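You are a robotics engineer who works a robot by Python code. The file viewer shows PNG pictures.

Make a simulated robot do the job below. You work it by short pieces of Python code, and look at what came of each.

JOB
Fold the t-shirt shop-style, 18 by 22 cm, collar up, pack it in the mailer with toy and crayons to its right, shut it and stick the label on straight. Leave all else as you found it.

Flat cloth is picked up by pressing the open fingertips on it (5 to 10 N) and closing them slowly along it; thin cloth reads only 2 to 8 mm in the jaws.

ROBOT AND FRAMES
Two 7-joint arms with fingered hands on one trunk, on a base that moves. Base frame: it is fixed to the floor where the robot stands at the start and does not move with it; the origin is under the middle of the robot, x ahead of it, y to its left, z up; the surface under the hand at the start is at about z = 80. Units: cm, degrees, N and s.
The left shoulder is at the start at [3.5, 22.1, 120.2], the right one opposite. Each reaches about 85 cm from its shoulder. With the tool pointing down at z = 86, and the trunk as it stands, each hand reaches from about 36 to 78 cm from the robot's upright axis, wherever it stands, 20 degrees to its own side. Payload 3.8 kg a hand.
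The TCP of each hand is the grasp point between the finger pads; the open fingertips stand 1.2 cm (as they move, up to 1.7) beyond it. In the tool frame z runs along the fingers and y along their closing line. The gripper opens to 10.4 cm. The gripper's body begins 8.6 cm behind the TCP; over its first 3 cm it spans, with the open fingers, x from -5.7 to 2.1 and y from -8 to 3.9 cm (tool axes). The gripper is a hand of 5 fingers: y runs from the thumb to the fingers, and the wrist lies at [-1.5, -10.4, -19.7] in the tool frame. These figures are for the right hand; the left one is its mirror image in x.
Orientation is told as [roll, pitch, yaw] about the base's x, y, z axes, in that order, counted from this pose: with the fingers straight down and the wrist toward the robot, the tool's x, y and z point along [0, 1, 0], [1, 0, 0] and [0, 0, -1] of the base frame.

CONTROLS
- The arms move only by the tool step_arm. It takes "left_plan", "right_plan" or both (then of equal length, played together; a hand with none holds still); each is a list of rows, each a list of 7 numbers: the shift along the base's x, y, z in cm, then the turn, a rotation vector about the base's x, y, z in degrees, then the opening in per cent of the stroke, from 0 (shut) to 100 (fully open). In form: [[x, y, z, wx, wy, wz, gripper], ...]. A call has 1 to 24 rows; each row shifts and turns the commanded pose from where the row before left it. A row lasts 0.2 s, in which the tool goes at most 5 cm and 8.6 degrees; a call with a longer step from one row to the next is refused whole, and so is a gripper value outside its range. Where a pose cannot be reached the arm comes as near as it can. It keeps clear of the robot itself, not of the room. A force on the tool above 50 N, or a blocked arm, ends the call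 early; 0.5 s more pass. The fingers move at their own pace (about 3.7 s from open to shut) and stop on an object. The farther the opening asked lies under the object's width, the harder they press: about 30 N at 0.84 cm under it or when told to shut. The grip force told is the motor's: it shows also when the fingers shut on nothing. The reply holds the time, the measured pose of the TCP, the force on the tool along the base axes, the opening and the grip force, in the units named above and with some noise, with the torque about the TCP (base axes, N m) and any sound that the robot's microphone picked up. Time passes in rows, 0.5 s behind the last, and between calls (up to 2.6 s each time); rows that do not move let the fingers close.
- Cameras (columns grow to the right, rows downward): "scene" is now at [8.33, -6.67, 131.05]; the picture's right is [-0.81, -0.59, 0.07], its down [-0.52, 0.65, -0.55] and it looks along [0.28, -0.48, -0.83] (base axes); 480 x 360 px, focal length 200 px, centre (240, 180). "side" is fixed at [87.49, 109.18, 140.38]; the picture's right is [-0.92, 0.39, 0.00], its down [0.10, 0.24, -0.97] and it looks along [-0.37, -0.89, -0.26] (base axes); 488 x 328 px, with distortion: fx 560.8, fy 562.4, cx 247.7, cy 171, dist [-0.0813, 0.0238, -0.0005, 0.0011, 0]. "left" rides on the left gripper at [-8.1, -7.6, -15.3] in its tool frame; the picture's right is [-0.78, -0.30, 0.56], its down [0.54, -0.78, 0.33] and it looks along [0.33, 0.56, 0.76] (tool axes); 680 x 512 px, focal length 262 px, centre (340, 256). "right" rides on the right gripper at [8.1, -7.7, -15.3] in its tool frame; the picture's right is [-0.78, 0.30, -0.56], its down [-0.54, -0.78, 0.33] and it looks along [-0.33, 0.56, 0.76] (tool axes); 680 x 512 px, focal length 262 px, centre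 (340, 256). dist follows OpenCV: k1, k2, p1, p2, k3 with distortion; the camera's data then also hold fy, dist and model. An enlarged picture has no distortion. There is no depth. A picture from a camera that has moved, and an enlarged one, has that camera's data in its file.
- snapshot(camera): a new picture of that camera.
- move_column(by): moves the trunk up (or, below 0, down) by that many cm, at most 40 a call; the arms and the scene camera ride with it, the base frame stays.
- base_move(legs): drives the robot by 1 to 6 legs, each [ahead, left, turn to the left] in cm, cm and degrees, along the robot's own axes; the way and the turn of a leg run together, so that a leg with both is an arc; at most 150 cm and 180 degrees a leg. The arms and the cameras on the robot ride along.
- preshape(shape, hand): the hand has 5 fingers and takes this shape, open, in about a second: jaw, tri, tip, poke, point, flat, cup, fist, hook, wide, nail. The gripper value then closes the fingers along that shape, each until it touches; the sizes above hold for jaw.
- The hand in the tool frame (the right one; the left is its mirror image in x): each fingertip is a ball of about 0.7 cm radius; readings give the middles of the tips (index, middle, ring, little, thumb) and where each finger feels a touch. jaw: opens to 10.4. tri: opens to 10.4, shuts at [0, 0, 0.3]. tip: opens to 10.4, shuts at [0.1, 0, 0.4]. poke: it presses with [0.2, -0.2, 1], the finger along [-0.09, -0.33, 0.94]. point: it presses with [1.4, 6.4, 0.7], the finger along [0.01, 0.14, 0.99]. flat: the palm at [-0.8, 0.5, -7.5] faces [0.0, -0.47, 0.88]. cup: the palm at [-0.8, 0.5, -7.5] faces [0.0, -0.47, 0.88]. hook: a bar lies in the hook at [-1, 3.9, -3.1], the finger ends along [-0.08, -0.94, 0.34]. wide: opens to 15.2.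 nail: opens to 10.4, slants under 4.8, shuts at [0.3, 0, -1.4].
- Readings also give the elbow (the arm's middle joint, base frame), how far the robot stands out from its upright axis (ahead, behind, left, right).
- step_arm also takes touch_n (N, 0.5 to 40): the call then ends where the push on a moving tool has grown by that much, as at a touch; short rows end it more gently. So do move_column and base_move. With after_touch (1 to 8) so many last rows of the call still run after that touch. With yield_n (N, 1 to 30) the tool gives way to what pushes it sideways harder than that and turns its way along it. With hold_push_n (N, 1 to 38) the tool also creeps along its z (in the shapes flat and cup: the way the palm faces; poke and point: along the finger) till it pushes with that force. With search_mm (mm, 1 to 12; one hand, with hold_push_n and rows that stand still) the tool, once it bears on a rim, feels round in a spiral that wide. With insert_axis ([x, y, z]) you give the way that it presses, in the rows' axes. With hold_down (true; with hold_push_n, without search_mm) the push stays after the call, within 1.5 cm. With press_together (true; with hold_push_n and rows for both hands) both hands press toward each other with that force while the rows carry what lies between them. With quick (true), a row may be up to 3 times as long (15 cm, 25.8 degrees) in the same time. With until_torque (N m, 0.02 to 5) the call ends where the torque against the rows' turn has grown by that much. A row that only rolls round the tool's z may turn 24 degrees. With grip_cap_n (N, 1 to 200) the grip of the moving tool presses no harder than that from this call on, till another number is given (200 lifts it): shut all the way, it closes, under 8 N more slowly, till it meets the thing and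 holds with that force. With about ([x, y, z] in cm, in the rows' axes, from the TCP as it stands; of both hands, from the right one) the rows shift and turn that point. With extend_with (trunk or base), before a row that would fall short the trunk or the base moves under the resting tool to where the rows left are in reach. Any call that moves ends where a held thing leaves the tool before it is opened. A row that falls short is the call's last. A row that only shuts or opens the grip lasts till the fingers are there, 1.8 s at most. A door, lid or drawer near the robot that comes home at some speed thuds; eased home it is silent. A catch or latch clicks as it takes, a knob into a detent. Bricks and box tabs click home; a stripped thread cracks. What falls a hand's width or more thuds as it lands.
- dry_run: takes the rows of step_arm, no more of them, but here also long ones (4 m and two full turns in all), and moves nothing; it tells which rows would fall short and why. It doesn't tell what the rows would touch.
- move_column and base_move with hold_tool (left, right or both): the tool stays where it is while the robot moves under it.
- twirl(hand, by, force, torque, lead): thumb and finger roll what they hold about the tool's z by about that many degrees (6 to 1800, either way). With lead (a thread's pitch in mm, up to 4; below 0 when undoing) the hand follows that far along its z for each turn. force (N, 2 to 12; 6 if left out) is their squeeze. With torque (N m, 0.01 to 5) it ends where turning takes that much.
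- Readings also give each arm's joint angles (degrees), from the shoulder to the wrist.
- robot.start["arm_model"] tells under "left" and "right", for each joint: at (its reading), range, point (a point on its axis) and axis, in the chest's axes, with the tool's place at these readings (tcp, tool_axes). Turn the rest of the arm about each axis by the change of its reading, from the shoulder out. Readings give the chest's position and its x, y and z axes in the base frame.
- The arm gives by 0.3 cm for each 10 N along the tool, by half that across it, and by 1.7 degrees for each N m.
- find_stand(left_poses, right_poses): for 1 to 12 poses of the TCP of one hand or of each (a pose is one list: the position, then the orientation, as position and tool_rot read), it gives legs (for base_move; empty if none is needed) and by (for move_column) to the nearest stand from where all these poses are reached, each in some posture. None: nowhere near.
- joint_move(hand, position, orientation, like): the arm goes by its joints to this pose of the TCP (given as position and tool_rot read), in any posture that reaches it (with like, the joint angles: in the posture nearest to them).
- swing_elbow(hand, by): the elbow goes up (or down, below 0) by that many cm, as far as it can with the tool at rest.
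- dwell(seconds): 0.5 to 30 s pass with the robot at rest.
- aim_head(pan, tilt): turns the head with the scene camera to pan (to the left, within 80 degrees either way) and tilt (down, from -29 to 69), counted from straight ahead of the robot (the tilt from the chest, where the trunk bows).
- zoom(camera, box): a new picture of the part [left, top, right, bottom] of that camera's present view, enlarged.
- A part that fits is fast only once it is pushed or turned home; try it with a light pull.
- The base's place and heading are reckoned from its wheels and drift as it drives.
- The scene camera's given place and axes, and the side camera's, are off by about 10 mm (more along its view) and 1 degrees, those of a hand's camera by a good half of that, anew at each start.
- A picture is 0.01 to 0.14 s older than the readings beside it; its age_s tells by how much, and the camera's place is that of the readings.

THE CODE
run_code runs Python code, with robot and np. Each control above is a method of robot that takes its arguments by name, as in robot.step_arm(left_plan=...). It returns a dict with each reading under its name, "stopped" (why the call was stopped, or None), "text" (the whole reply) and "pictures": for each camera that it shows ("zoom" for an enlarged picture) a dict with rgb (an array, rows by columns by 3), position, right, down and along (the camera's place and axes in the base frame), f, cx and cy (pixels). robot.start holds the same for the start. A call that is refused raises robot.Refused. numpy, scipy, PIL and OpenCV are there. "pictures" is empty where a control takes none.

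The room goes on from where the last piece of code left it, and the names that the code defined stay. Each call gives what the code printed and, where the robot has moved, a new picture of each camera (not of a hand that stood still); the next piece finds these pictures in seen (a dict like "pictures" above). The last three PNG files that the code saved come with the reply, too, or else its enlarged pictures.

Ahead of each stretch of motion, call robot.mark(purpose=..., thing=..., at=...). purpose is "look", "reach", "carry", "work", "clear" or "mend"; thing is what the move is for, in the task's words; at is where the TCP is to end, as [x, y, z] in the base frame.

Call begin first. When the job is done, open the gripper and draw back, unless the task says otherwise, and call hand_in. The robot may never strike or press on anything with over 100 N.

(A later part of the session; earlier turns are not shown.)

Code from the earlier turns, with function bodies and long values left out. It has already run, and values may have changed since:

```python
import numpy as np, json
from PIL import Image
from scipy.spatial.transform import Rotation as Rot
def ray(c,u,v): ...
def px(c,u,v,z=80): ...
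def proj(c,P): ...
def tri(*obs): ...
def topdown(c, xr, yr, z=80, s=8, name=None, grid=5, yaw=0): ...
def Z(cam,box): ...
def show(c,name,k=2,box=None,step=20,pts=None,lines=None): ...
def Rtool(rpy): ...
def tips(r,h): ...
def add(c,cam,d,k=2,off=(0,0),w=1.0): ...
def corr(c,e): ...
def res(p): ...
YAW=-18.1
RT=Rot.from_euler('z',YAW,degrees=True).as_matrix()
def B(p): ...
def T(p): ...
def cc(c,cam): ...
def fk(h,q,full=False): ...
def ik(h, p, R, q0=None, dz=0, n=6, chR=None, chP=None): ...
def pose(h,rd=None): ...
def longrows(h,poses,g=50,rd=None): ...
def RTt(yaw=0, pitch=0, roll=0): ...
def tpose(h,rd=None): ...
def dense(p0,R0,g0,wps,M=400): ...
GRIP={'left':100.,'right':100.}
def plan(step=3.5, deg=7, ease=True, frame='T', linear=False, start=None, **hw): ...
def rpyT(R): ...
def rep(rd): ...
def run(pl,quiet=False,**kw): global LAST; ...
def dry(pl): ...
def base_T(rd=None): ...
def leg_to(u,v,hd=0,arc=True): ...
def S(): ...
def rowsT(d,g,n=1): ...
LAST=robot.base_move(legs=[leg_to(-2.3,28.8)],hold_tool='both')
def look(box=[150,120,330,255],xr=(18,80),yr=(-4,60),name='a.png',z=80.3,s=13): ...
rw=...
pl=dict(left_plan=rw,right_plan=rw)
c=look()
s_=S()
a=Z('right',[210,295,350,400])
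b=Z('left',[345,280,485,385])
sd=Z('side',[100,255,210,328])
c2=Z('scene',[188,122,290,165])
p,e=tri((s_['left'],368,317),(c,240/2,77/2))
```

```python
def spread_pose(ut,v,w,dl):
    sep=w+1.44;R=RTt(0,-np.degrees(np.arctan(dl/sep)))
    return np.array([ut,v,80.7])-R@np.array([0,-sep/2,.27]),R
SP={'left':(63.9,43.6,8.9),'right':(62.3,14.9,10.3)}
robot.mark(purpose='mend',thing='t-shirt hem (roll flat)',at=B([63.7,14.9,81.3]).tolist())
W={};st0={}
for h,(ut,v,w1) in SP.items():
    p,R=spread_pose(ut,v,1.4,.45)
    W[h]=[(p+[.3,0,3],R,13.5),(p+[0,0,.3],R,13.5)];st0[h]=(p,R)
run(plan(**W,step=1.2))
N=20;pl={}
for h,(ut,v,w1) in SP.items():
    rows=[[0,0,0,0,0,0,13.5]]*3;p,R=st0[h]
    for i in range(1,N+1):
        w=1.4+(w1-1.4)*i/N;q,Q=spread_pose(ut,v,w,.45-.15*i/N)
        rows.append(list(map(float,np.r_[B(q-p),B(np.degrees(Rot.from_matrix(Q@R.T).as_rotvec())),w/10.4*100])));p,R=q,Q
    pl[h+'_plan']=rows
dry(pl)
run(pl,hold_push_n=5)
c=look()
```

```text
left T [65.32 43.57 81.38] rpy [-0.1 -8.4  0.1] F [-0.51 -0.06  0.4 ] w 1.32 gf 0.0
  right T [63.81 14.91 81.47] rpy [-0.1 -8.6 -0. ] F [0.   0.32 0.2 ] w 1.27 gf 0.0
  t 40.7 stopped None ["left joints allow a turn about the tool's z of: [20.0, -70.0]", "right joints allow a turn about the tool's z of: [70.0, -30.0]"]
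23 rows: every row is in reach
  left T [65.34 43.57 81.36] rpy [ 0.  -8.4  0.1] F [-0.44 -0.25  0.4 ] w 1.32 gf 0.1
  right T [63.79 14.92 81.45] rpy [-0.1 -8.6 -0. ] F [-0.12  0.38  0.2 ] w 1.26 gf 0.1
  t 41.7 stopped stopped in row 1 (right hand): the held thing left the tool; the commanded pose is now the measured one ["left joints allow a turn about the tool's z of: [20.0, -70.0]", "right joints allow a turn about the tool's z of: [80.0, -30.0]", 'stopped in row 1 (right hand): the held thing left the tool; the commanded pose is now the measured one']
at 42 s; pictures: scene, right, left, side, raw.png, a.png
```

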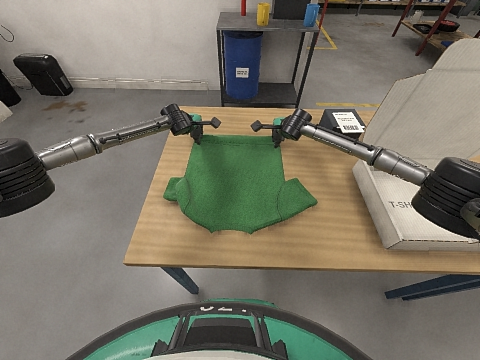

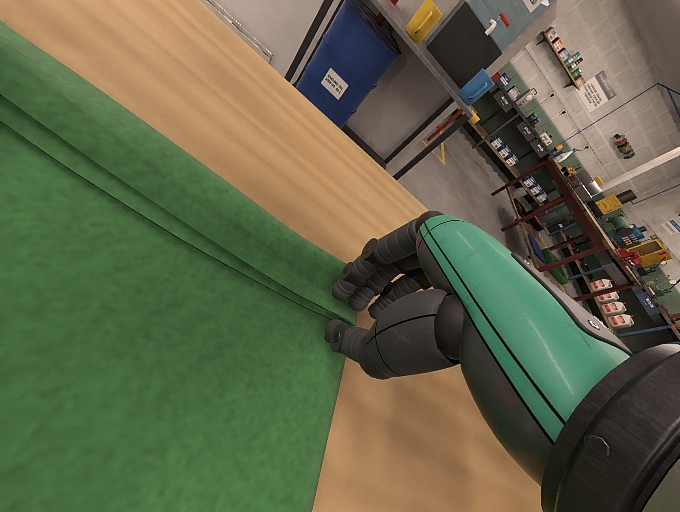

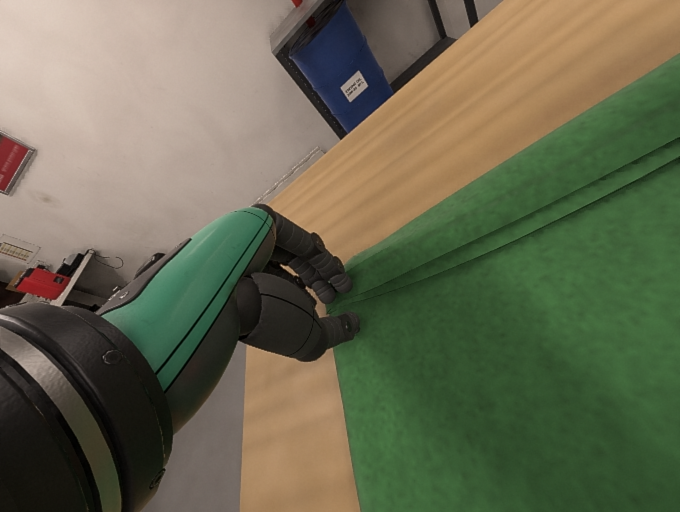

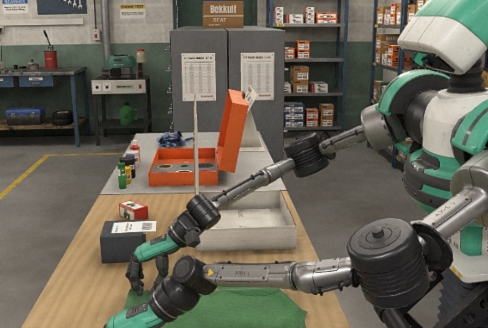

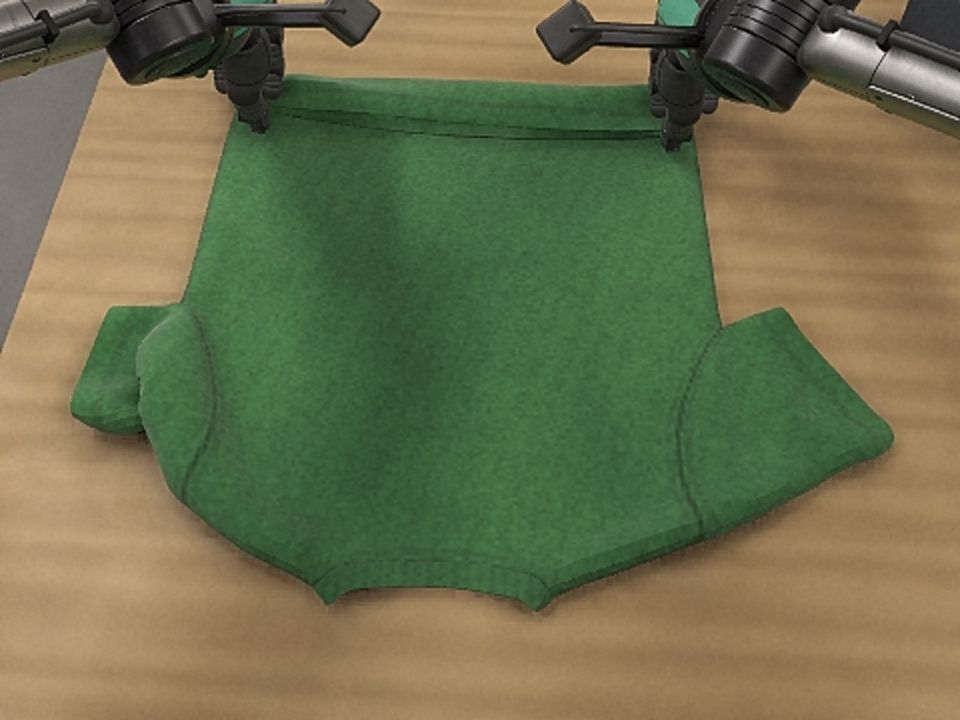

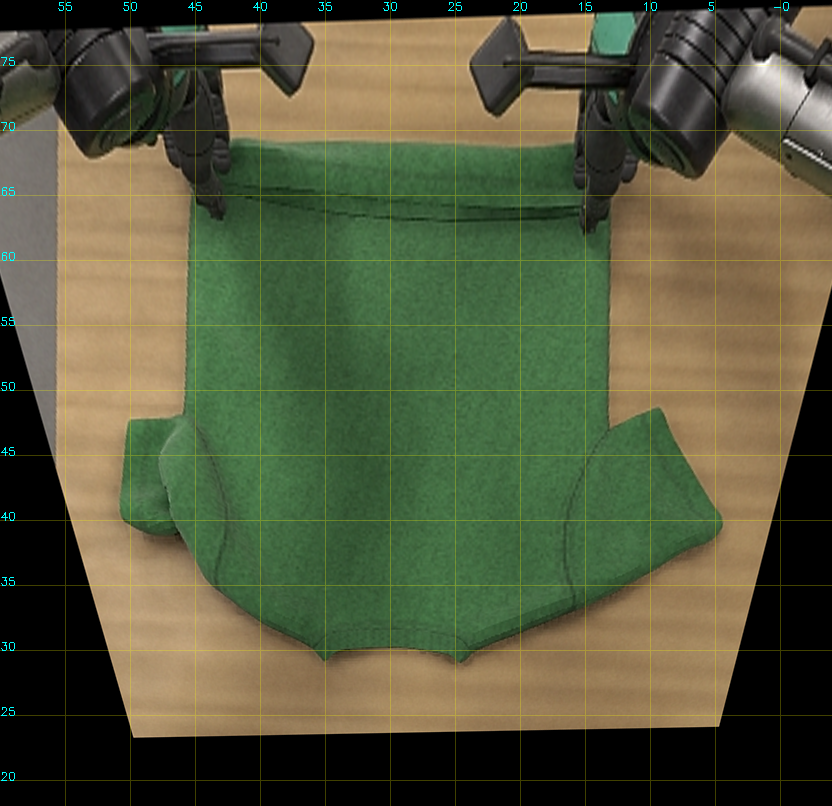

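```python
run(pl,hold_push_n=5)
c=look()
```

```text
left T [69.1  43.54 80.85] rpy [-0.2 -0.8 -0.1] F [-0.35  0.41  3.6 ] w 8.94 gf 0.2
  right T [68.27 14.96 80.66] rpy [ 0.  -0.9 -0. ] F [-1.17  0.35  2.2 ] w 9.29 gf 0.0
  t 46.9 stopped None ['right_touch: [-, [-0.82, 6.09, 1.22], -, -, -]', "left joints allow a turn about the tool's z of: [10.0, -30.0]", "right joints allow a turn about the tool's z of: [30.0, -20.0]"]
at 48 s; pictures: scene, right, left, side, raw.png, a.png
```

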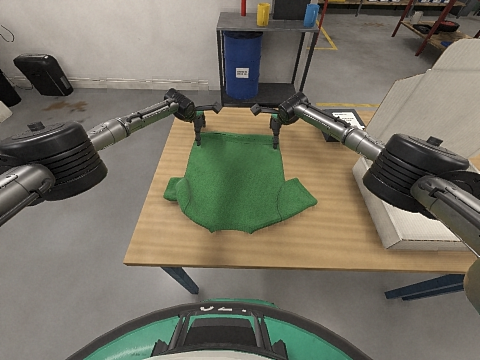

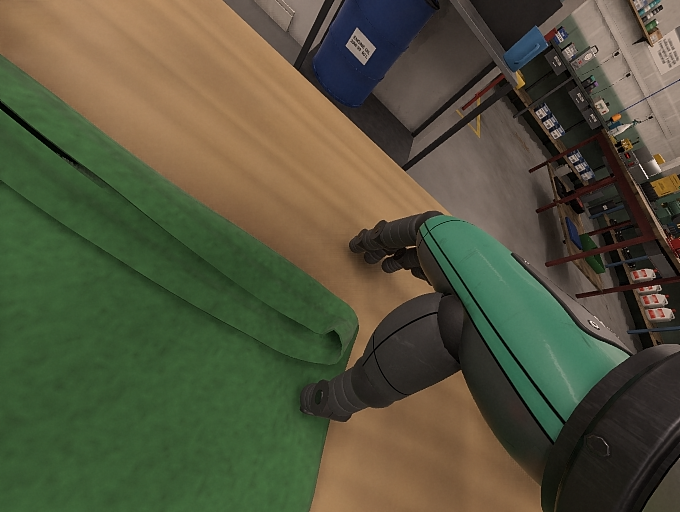

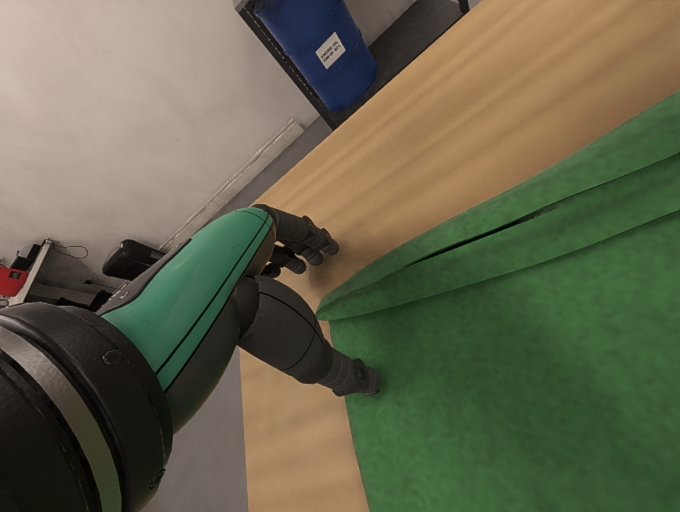

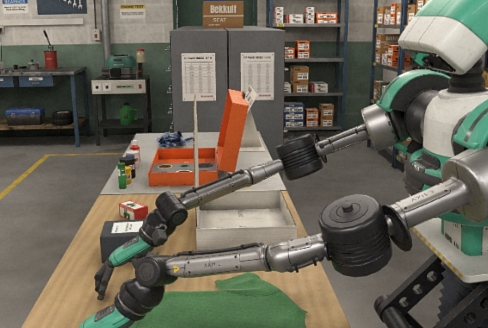

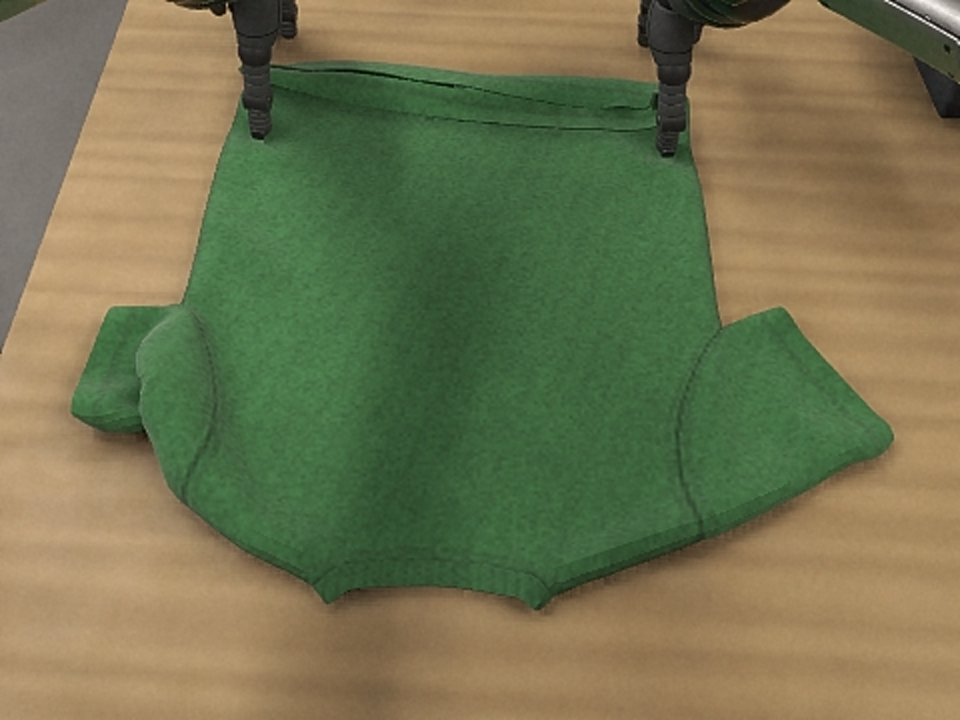

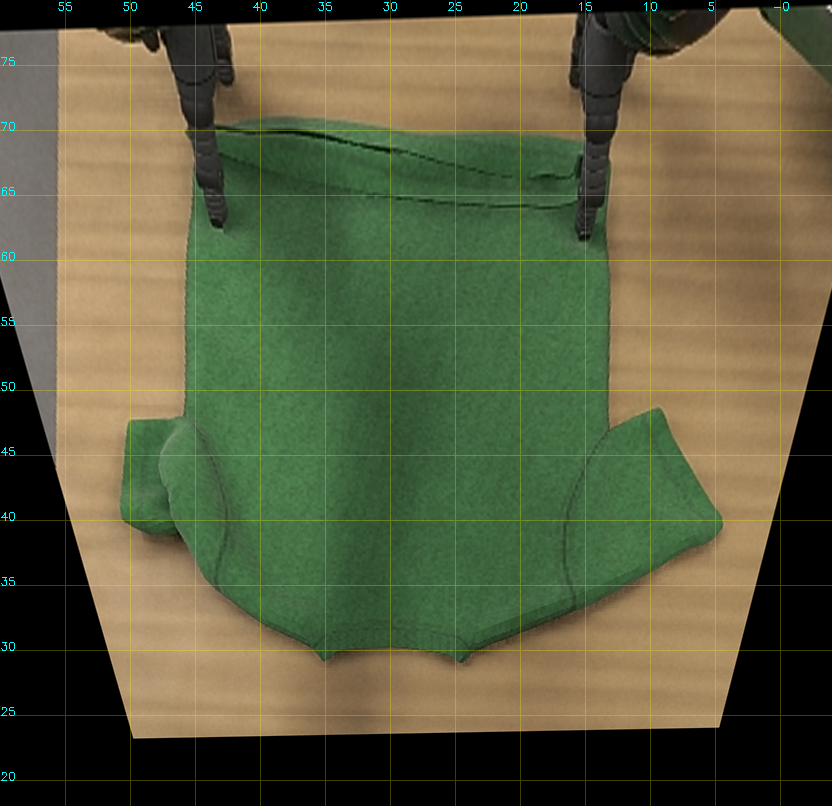

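```python
s_=S()
a=cc(Z('right',[250,270,410,390]),'right');b=cc(Z('left',[290,245,450,365]),'left')
show(a,'a.png',k=1.5);show(b,'b.png',k=1.5)
c2=cc(Z('scene',[188,122,290,165]),'scene');show(c2,'c.png')
print(T(tips(LAST,'right')),T(tips(LAST,'left')))
```

```text
[[74.13 15.53 80.4 ]
 [74.1  13.81 80.34]
 [74.13 12.21 80.65]
 [73.74 10.72 82.54]
 [62.21 14.99 80.41]] [[74.16 42.84 80.54]
 [74.21 44.63 80.52]
 [74.31 46.35 80.84]
 [74.11 47.91 82.49]
 [63.65 43.5  80.42]]
at 52 s; pictures: a.png, b.png, c.png
```

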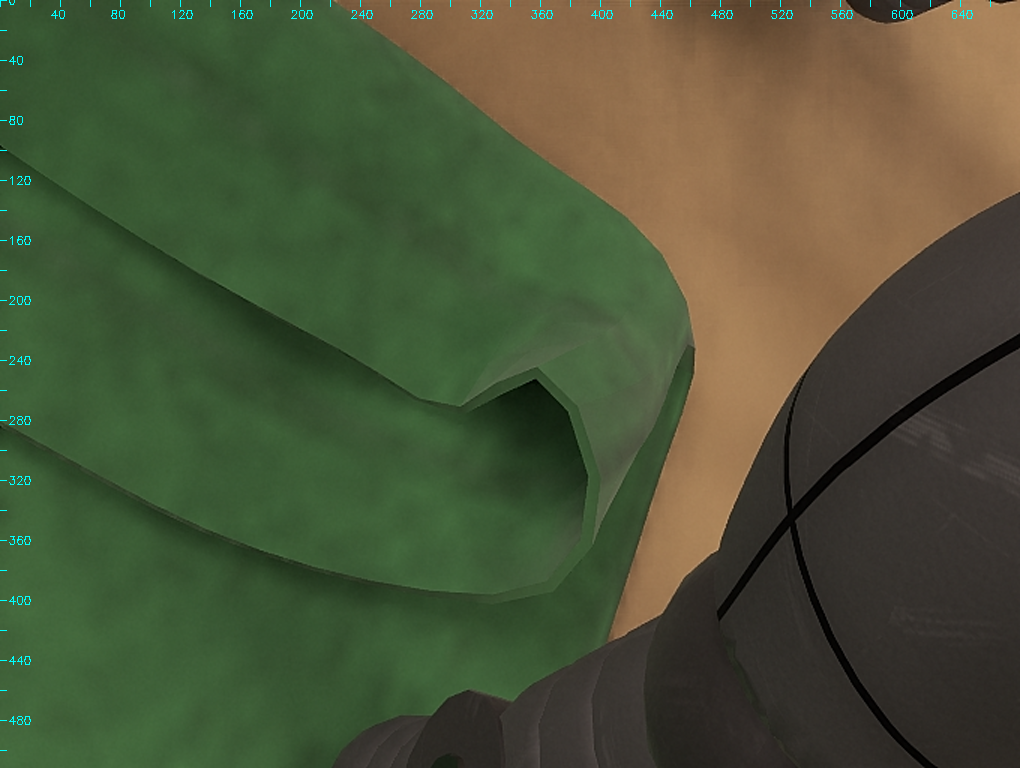

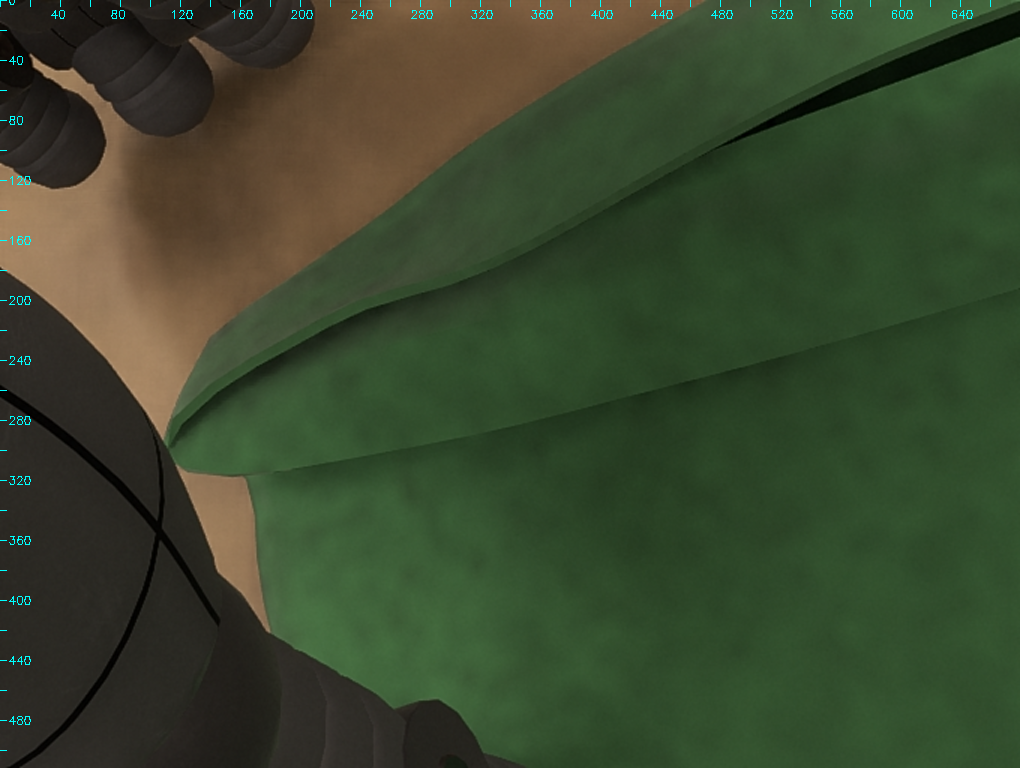

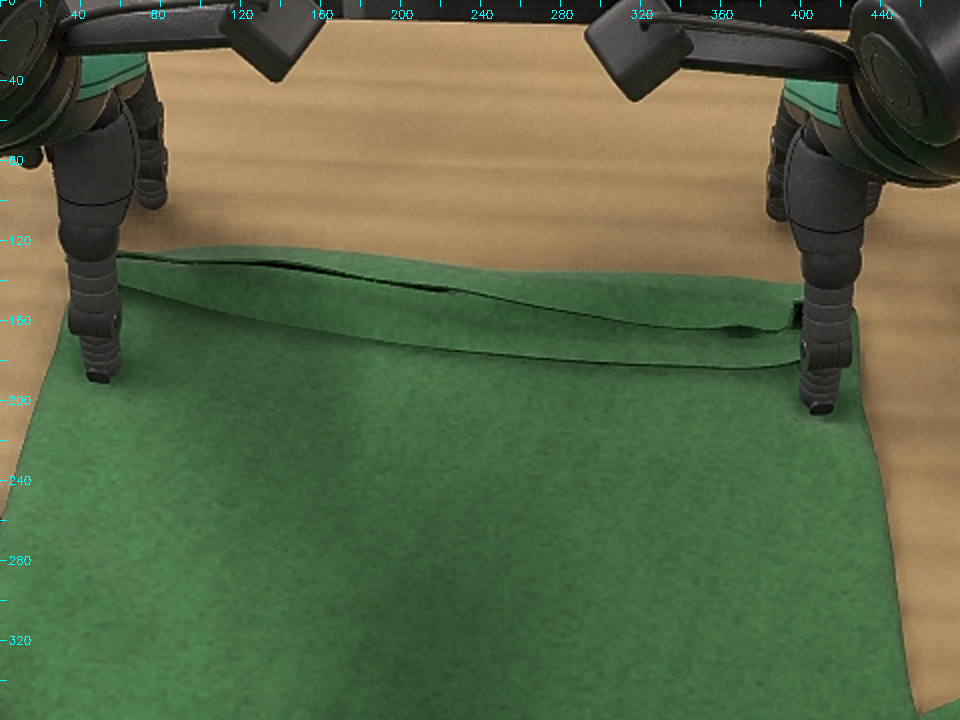

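```python
for n,o in dict(Rtop=((a,535/1.5,378/1.5),(c2,799/2,298/2)),Rup=((a,462/1.5,410/1.5),(c2,790/2,328/2)),Rfold=((a,693/1.5,347/1.5),(c2,857/2,308/2)),Lcorner=((b,172/1.5,447/1.5),(c2,66/2,258/2)),Lmouth=((b,722/1.5,147/1.5),(c2,165/2,263/2))).items():
    p,e=tri(*o);print(n,T(p),e)
for z in (80.5,81,81.5,82):
    print(z,[T(px(a,u/1.5,v/1.5,z))[:2] for u,v in((590,480),(585,545),(550,585),(490,595))],[T(px(b,u/1.5,v/1.5,z))[:2] for u,v in((172,447),(250,476),(300,470),(250,368),(210,338))])
sd=cc(Z('side',[110,265,200,325]),'side');show(sd,'a.png')
c3=cc(Z('scene',[258,128,292,154]),'scene');c4=cc(Z('scene',[186,124,220,150]),'scene')
Image.fromarray(np.hstack([c4['rgb'],c3['rgb']])).resize((1440,540),Image.BICUBIC).save('b.png')
```

```text
Rtop [66.54 15.73 81.74] [0.08, 0.08]
Rup [66.31 15.84 80.46] [0.04, 0.04]
Rfold [68.67 12.75 79.54] [0.03, 0.03]
Lcorner [69.22 45.48 81.  ] [0.13, 0.13]
Lmouth [68.8  39.74 81.07] [1.49, 1.49]
80.5 [array([66.33, 14.14]), array([65.71, 13.97]), array([65.19, 14.23]), array([64.84, 14.85])] [array([69.58, 45.94]), array([68.72, 45.  ]), array([68.47, 44.34]), array([69.94, 44.59]), array([70.6, 45. ])]
81 [array([66.15, 14.44]), array([65.55, 14.28]), array([65.05, 14.53]), array([64.71, 15.13])] [array([69.31, 45.62]), array([68.47, 44.7 ]), array([68.23, 44.06]), array([69.66, 44.3 ]), array([70.29, 44.71])]
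81.5 [array([65.98, 14.75]), array([65.4 , 14.59]), array([64.92, 14.83]), array([64.59, 15.41])] [array([69.04, 45.29]), array([68.23, 44.4 ]), array([67.99, 43.79]), array([69.38, 44.01]), array([69.99, 44.41])]
82 [array([65.8 , 15.05]), array([65.24, 14.9 ]), array([64.78, 15.14]), array([64.46, 15.7 ])] [array([68.76, 44.96]), array([67.98, 44.11]), array([67.75, 43.51]), array([69.09, 43.73]), array([69.68, 44.11])]
at 55 s; pictures: a.png, b.png
```

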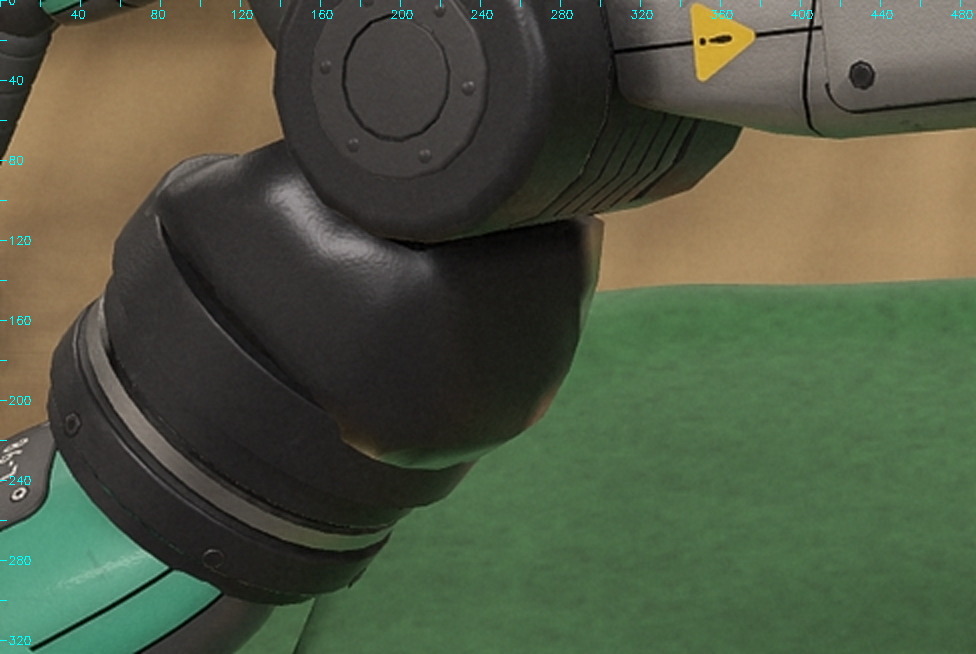

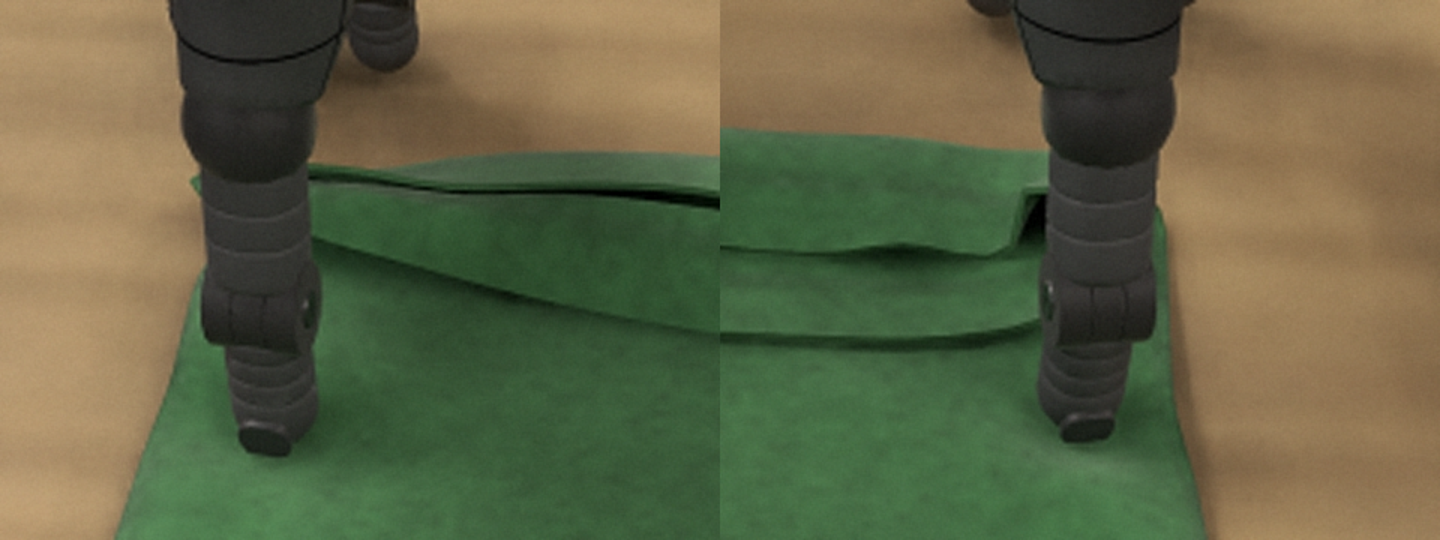

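```python
robot.mark(purpose='mend',thing='t-shirt hem (turn it out flat)',at=B([73,14,81.3]).tolist())
pl={}
N=18
for h,v1,v2,w0,ut0 in (('left',44.5,44.8,8.94,63.65),('right',14.2,13.9,10.3,62.2)):
    p,R=tpose(h);rows=[]
    for i in range(0,N+1):
        f=i/N;w=w0+(1.2-w0)*f;sep=w+1.44
        pitch=-(1+13*f**2);Q=RTt(0,pitch)
        th=np.array([ut0+(71.9-ut0)*f,v1+(v2-v1)*f,80.85])
        q=th-Q@np.array([0,-sep/2,.27])
        rows.append(list(map(float,np.r_[B(q-p),B(np.degrees(Rot.from_matrix(Q@R.T).as_rotvec())),w/10.4*100])));p,R=q,Q
    pl[h+'_plan']=rows
dry(pl);run(pl)
c=look()
```

```text
19 rows: every row is in reach
  left T [73.2  44.71 81.17] rpy [  0.3 -14.3   0.1] F [-0.54  0.03 -0.2 ] w 1.37 gf 15.9
  right T [73.12 13.92 81.32] rpy [  0.1 -14.    0.1] F [-0.47  0.48  0.6 ] w 1.29 gf 0.1
  t 59.9 stopped None ["left joints allow a turn about the tool's z of: [0.0, -20.0]", "right joints allow a turn about the tool's z of: [20.0, 0.0]"]
at 61 s; pictures: scene, right, left, side, raw.png, a.png
```

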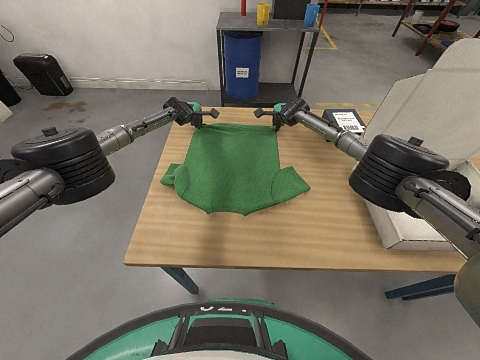

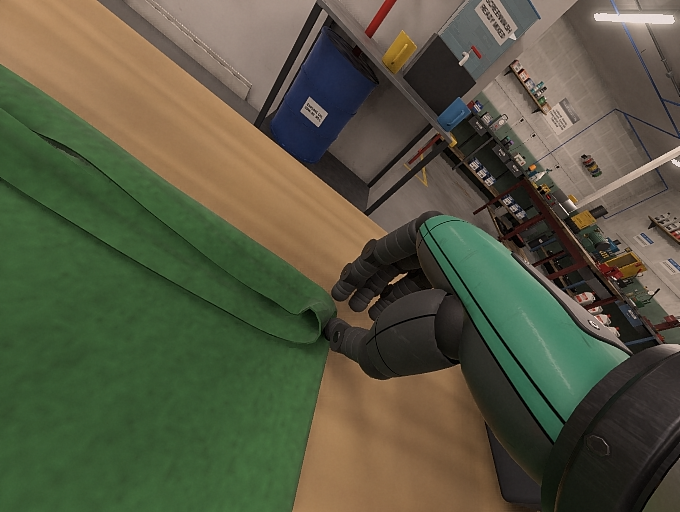

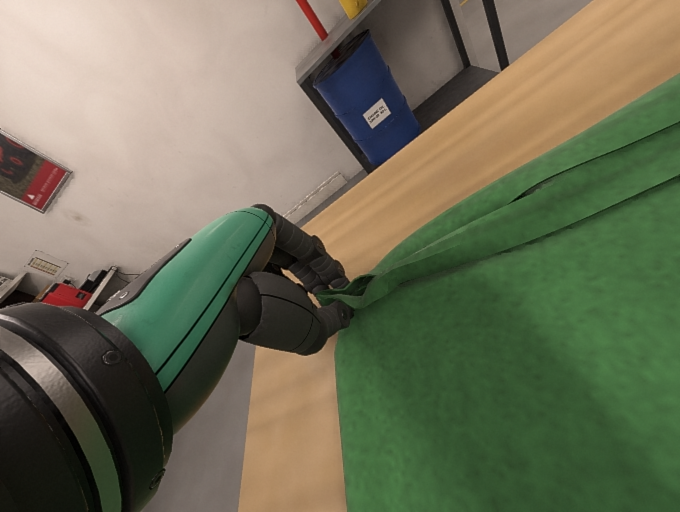

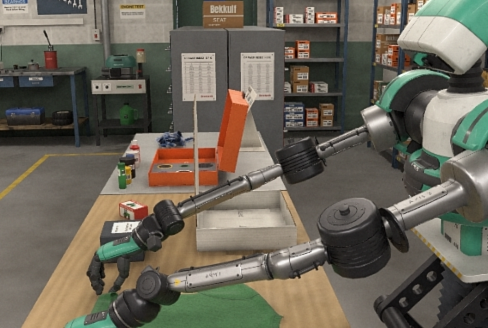

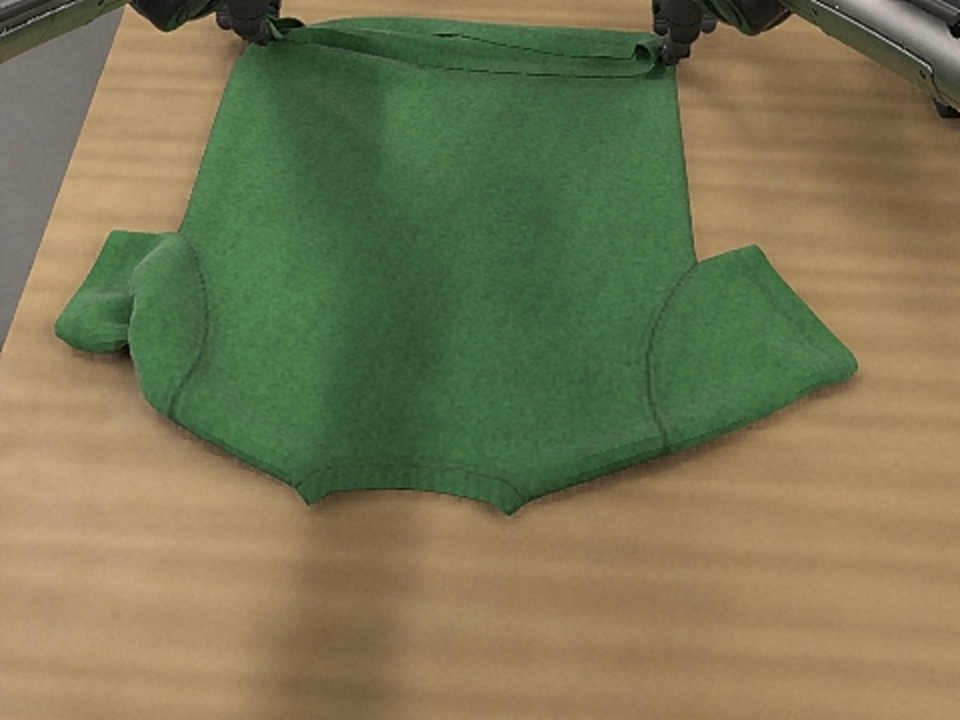

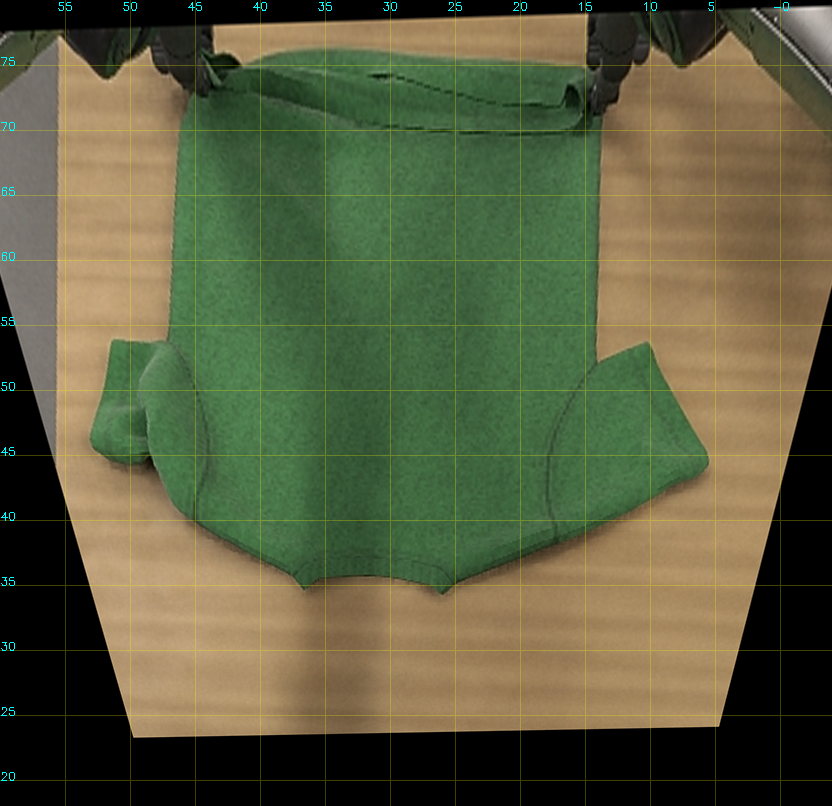

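```python
s_=S()
a=cc(Z('right',[260,260,400,365]),'right');b=cc(Z('left',[285,240,425,345]),'left')
show(a,'a.png',k=1.5);show(b,'b.png',k=1.5)
c2=cc(Z('scene',[188,105,290,150]),'scene');show(c2,'c.png')
print(T(tips(LAST,'right')),T(tips(LAST,'left')))
```

```text
[[74.29 14.51 81.22]
 [74.51 12.82 81.28]
 [74.48 11.22 81.49]
 [76.99  9.63 83.49]
 [71.73 14.   80.67]] [[74.21 44.15 81.29]
 [74.12 45.79 81.13]
 [74.17 47.48 81.31]
 [74.19 48.99 82.61]
 [72.88 44.54 81.23]]
at 61 s; pictures: a.png, b.png, c.png
```

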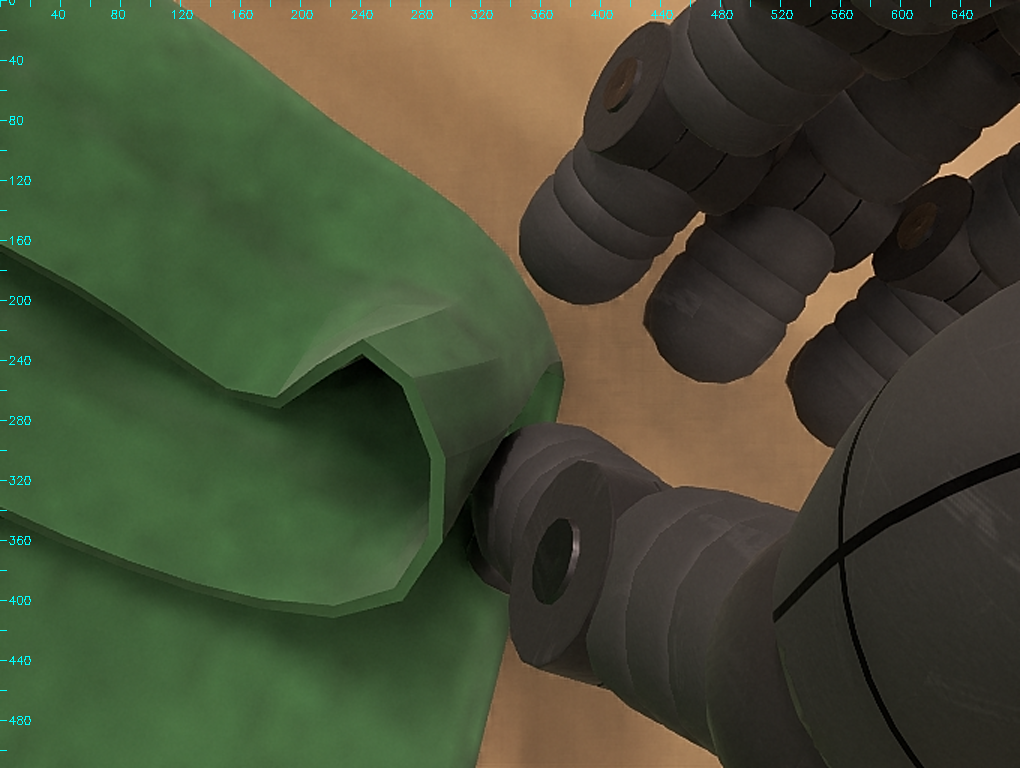

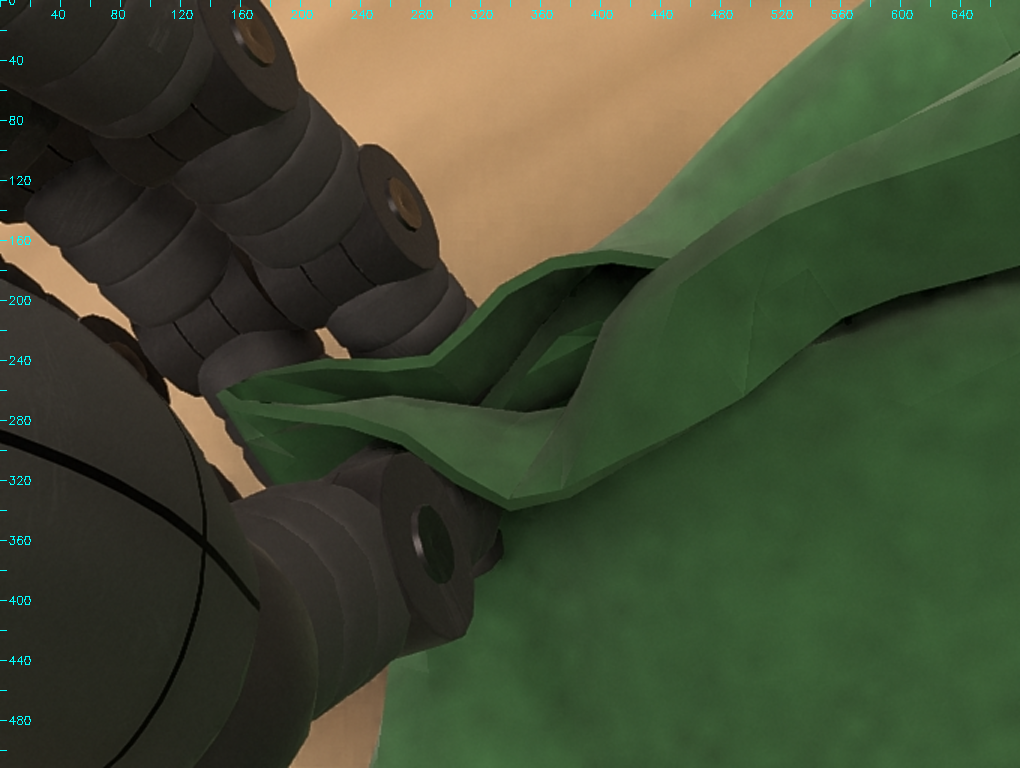

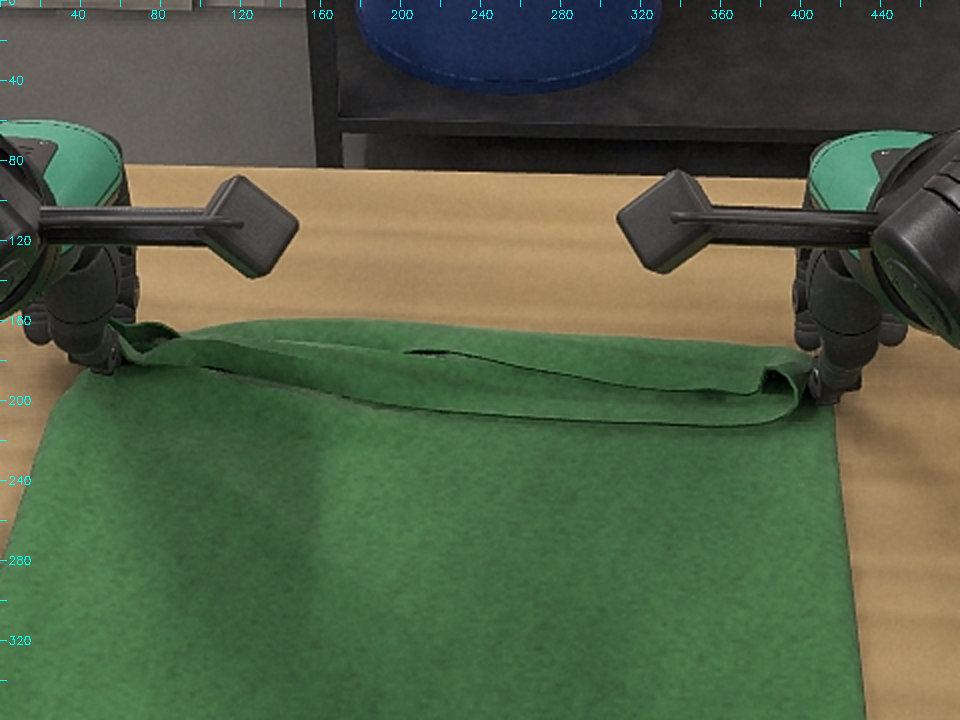

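```python
def dryT(**hw):
    L={}
    for h,w in hw.items():
        L[h+'_plan']=longrows(h,[(B(x[0]),RT@x[1]) for x in w],g=30)
    t=robot.dry_run(**L)['text'];return ' | '.join(l[:330] for l in t.split('\n') if 'fingertips at' not in l)
vc=28.9
for yaw in (35,50,65):
  for d in (5.5,7):
    W={h:[([55,vc+s*12,92],RTt(-s*yaw*.7)),([42,vc+s*9,88],RTt(-s*yaw)),([30,vc+s*d,82],RTt(-s*yaw)),([27,vc+s*d,81],RTt(-s*yaw)),([25,vc+s*d,81],RTt(-s*yaw)),([33,vc+s*d,90],RTt(-s*yaw)),([46,vc+s*d,97],RTt(-s*yaw)),([60,vc+s*d,90],RTt(-s*yaw)),([65,vc+s*d,83],RTt(-s*yaw)),([68,vc+s*d,83],RTt(-s*yaw))] for h,s in(('left',1),('right',-1))}
    print(yaw,d,dryT(**W))
```

```text
35 5.5 every row is in reach
35 7 every row is in reach
50 5.5 left hand would fall short: row 10 (row 10: the arm is stretched; short by 2.1 cm and 0.0 degrees; the last pose is in reach with the trunk moved by -15.0 cm; with extend_with the robot looks for a place from which the rows are in reach) | right hand would fall short: row 10 (row 10: the arm is stretched; short by 1.9 cm and 0.0 degrees; the last pose is in reach with the trunk moved by -15.0 cm; with extend_with the robot looks for a place from which the rows are in reach)
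50 7 left hand would fall short: row 10 (row 10: the arm is stretched; short by 1.9 cm and 0.0 degrees; the last pose is in reach with the trunk moved by -15.0 cm; with extend_with the robot looks for a place from which the rows are in reach) | right hand would fall short: row 10 (row 10: the arm is stretched; short by 1.7 cm and 0.0 degrees; the last pose is in reach with the trunk moved by -15.0 cm; with extend_with the robot looks for a place from which the rows are in reach)
65 5.5 left hand would fall short: row 9, 10 (row 9: the arm is stretched; short by 1.8 cm and 0.0 degrees; the last pose is in reach with the trunk moved by -20.0 cm; with extend_with the robot looks for a place from which the rows are in reach) | right hand would fall short: row 9, 10 (row 9: the arm is stretched; short by 1.5 cm and 0.0 degrees; the last pose is in reach with the trunk moved by -20.0 cm; with extend_with the robot looks for a place from which the rows are in reach)
65 7 left hand would fall short: row 9, 10 (row 9: the arm is stretched; short by 1.6 cm and 0.0 degrees; the last pose is in reach with the trunk moved by -20.0 cm; with extend_with the robot looks for a place from which the rows are in reach) | right hand would fall short: row 9, 10 (row 9: the arm is stretched; short by 1.2 cm and 0.0 degrees; the last pose is in reach with the trunk moved by -20.0 cm; with extend_with the robot looks for a place from which the rows are in reach)
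at 61 s; pictures: scene, side
```

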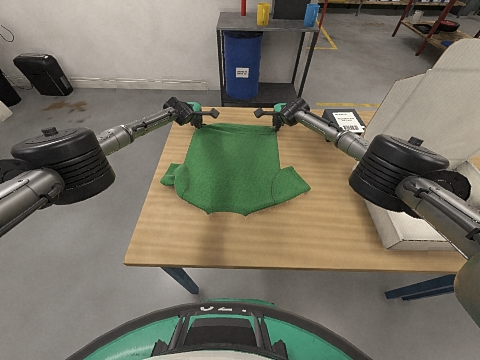

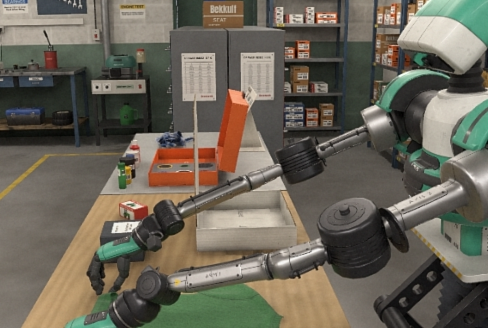

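```python
robot.mark(purpose='mend',thing='t-shirt (draw it back into reach)',at=B([38.2,31.2,81]).tolist())
Rr=RTt(88,-0.8)
pl=plan(right=[([71.5,13,85.5],RTt(3,-10),20),([55,21,89],RTt(45),60),([40,30.2,85],Rr,95),([38.2,31.2,81.5],Rr,100)],step=3)
dry(pl);run(pl)
run(dict(right_plan=rowsT([0,0,0],100,5)),hold_push_n=4)
print(LAST['right_fingertips'],T(tips(LAST,'right')))
```

```text
17 rows: every row is in reach
  left T [73.23 44.75 81.21] rpy [  0.3 -14.2   0.1] F [-0.22  0.03  0.7 ] w 0.76 gf 0.5
  right T [38.24 31.16 81.52] rpy [-0.2 -0.8 88. ] F [-0.12  0.38 -0.2 ] w 10.19 gf 0.0
  t 64.4 stopped None ["right joints allow a turn about the tool's z of: [130.0, -150.0]"]
  left T [73.2  44.75 81.22] rpy [  0.3 -14.3   0.1] F [0.1  0.03 0.4 ] w 0.76 gf 0.8
  right T [38.31 31.23 80.96] rpy [-0.3 -1.1 87.9] F [-0.07 -0.76  4.1 ] w 10.37 gf 0.1
  t 65.8 stopped None ["right joints allow a turn about the tool's z of: [130.0, -150.0]"]
[[0.6, 5.75, 0.31], [-1.06, 5.88, 0.35], [-2.84, 5.9, 0.02], [-4.2, 5.38, -1.73], [-0.02, -6.0, 0.09]] [[37.93 37.   80.76]
 [39.59 37.07 80.73]
 [41.37 37.02 81.07]
 [42.7  36.42 82.81]
 [38.11 25.23 80.75]]
at 66 s; pictures: scene, right, side
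```

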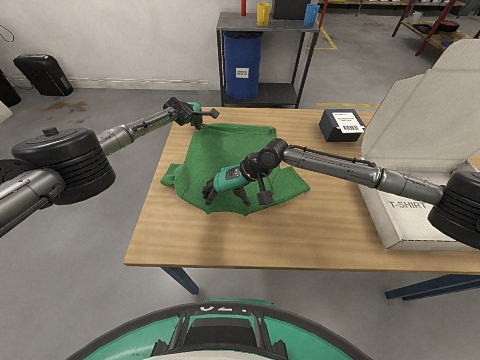

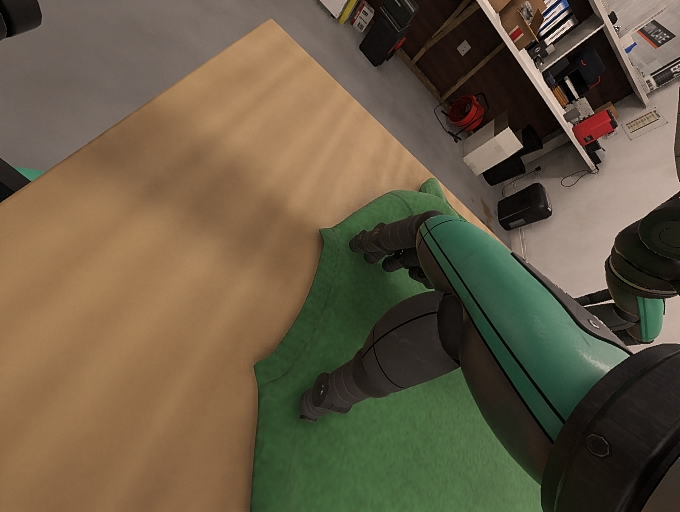

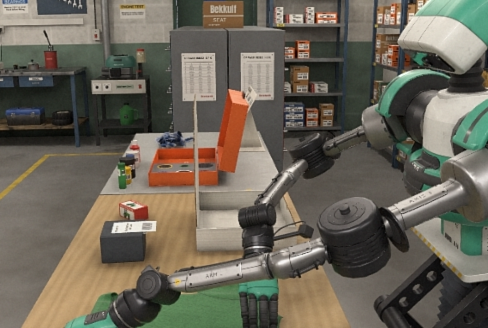

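```python
robot.mark(purpose='mend',thing='t-shirt (draw it back into reach)',at=B([27.7,29.3,81]).tolist())
GRIP['left']=0.
pl=plan(left=[([62.6,44.1,81.2],RTt(0,-4),0)],right=[([27.8,29.3,80.96],RTt(90,-1.1,-.3),100)],step=0.9)
pl={'left_plan':[[0,0,0,0,0,0,0]]*2+pl['left_plan'],'right_plan':[[0,0,0,0,0,0,100]]*2+pl['right_plan']}
dry(pl);run(pl,hold_push_n=4)
c=look()
```

```text
15 rows: every row is in reach
  left T [62.94 43.97 80.91] rpy [-0.3 -4.7  0. ] F [ 1.26 -0.01  6.  ] w 0.09 gf 31.2
  right T [27.85 29.31 81.05] rpy [-0.5 -1.4 89.7] F [1.3  0.21 4.2 ] w 9.61 gf 0.1
  t 70.8 stopped None ["left joints allow a turn about the tool's z of: [30.0, -70.0]", "right joints allow a turn about the tool's z of: [140.0, -180.0]"]
at 72 s; pictures: scene, right, left, side, raw.png, a.png
```

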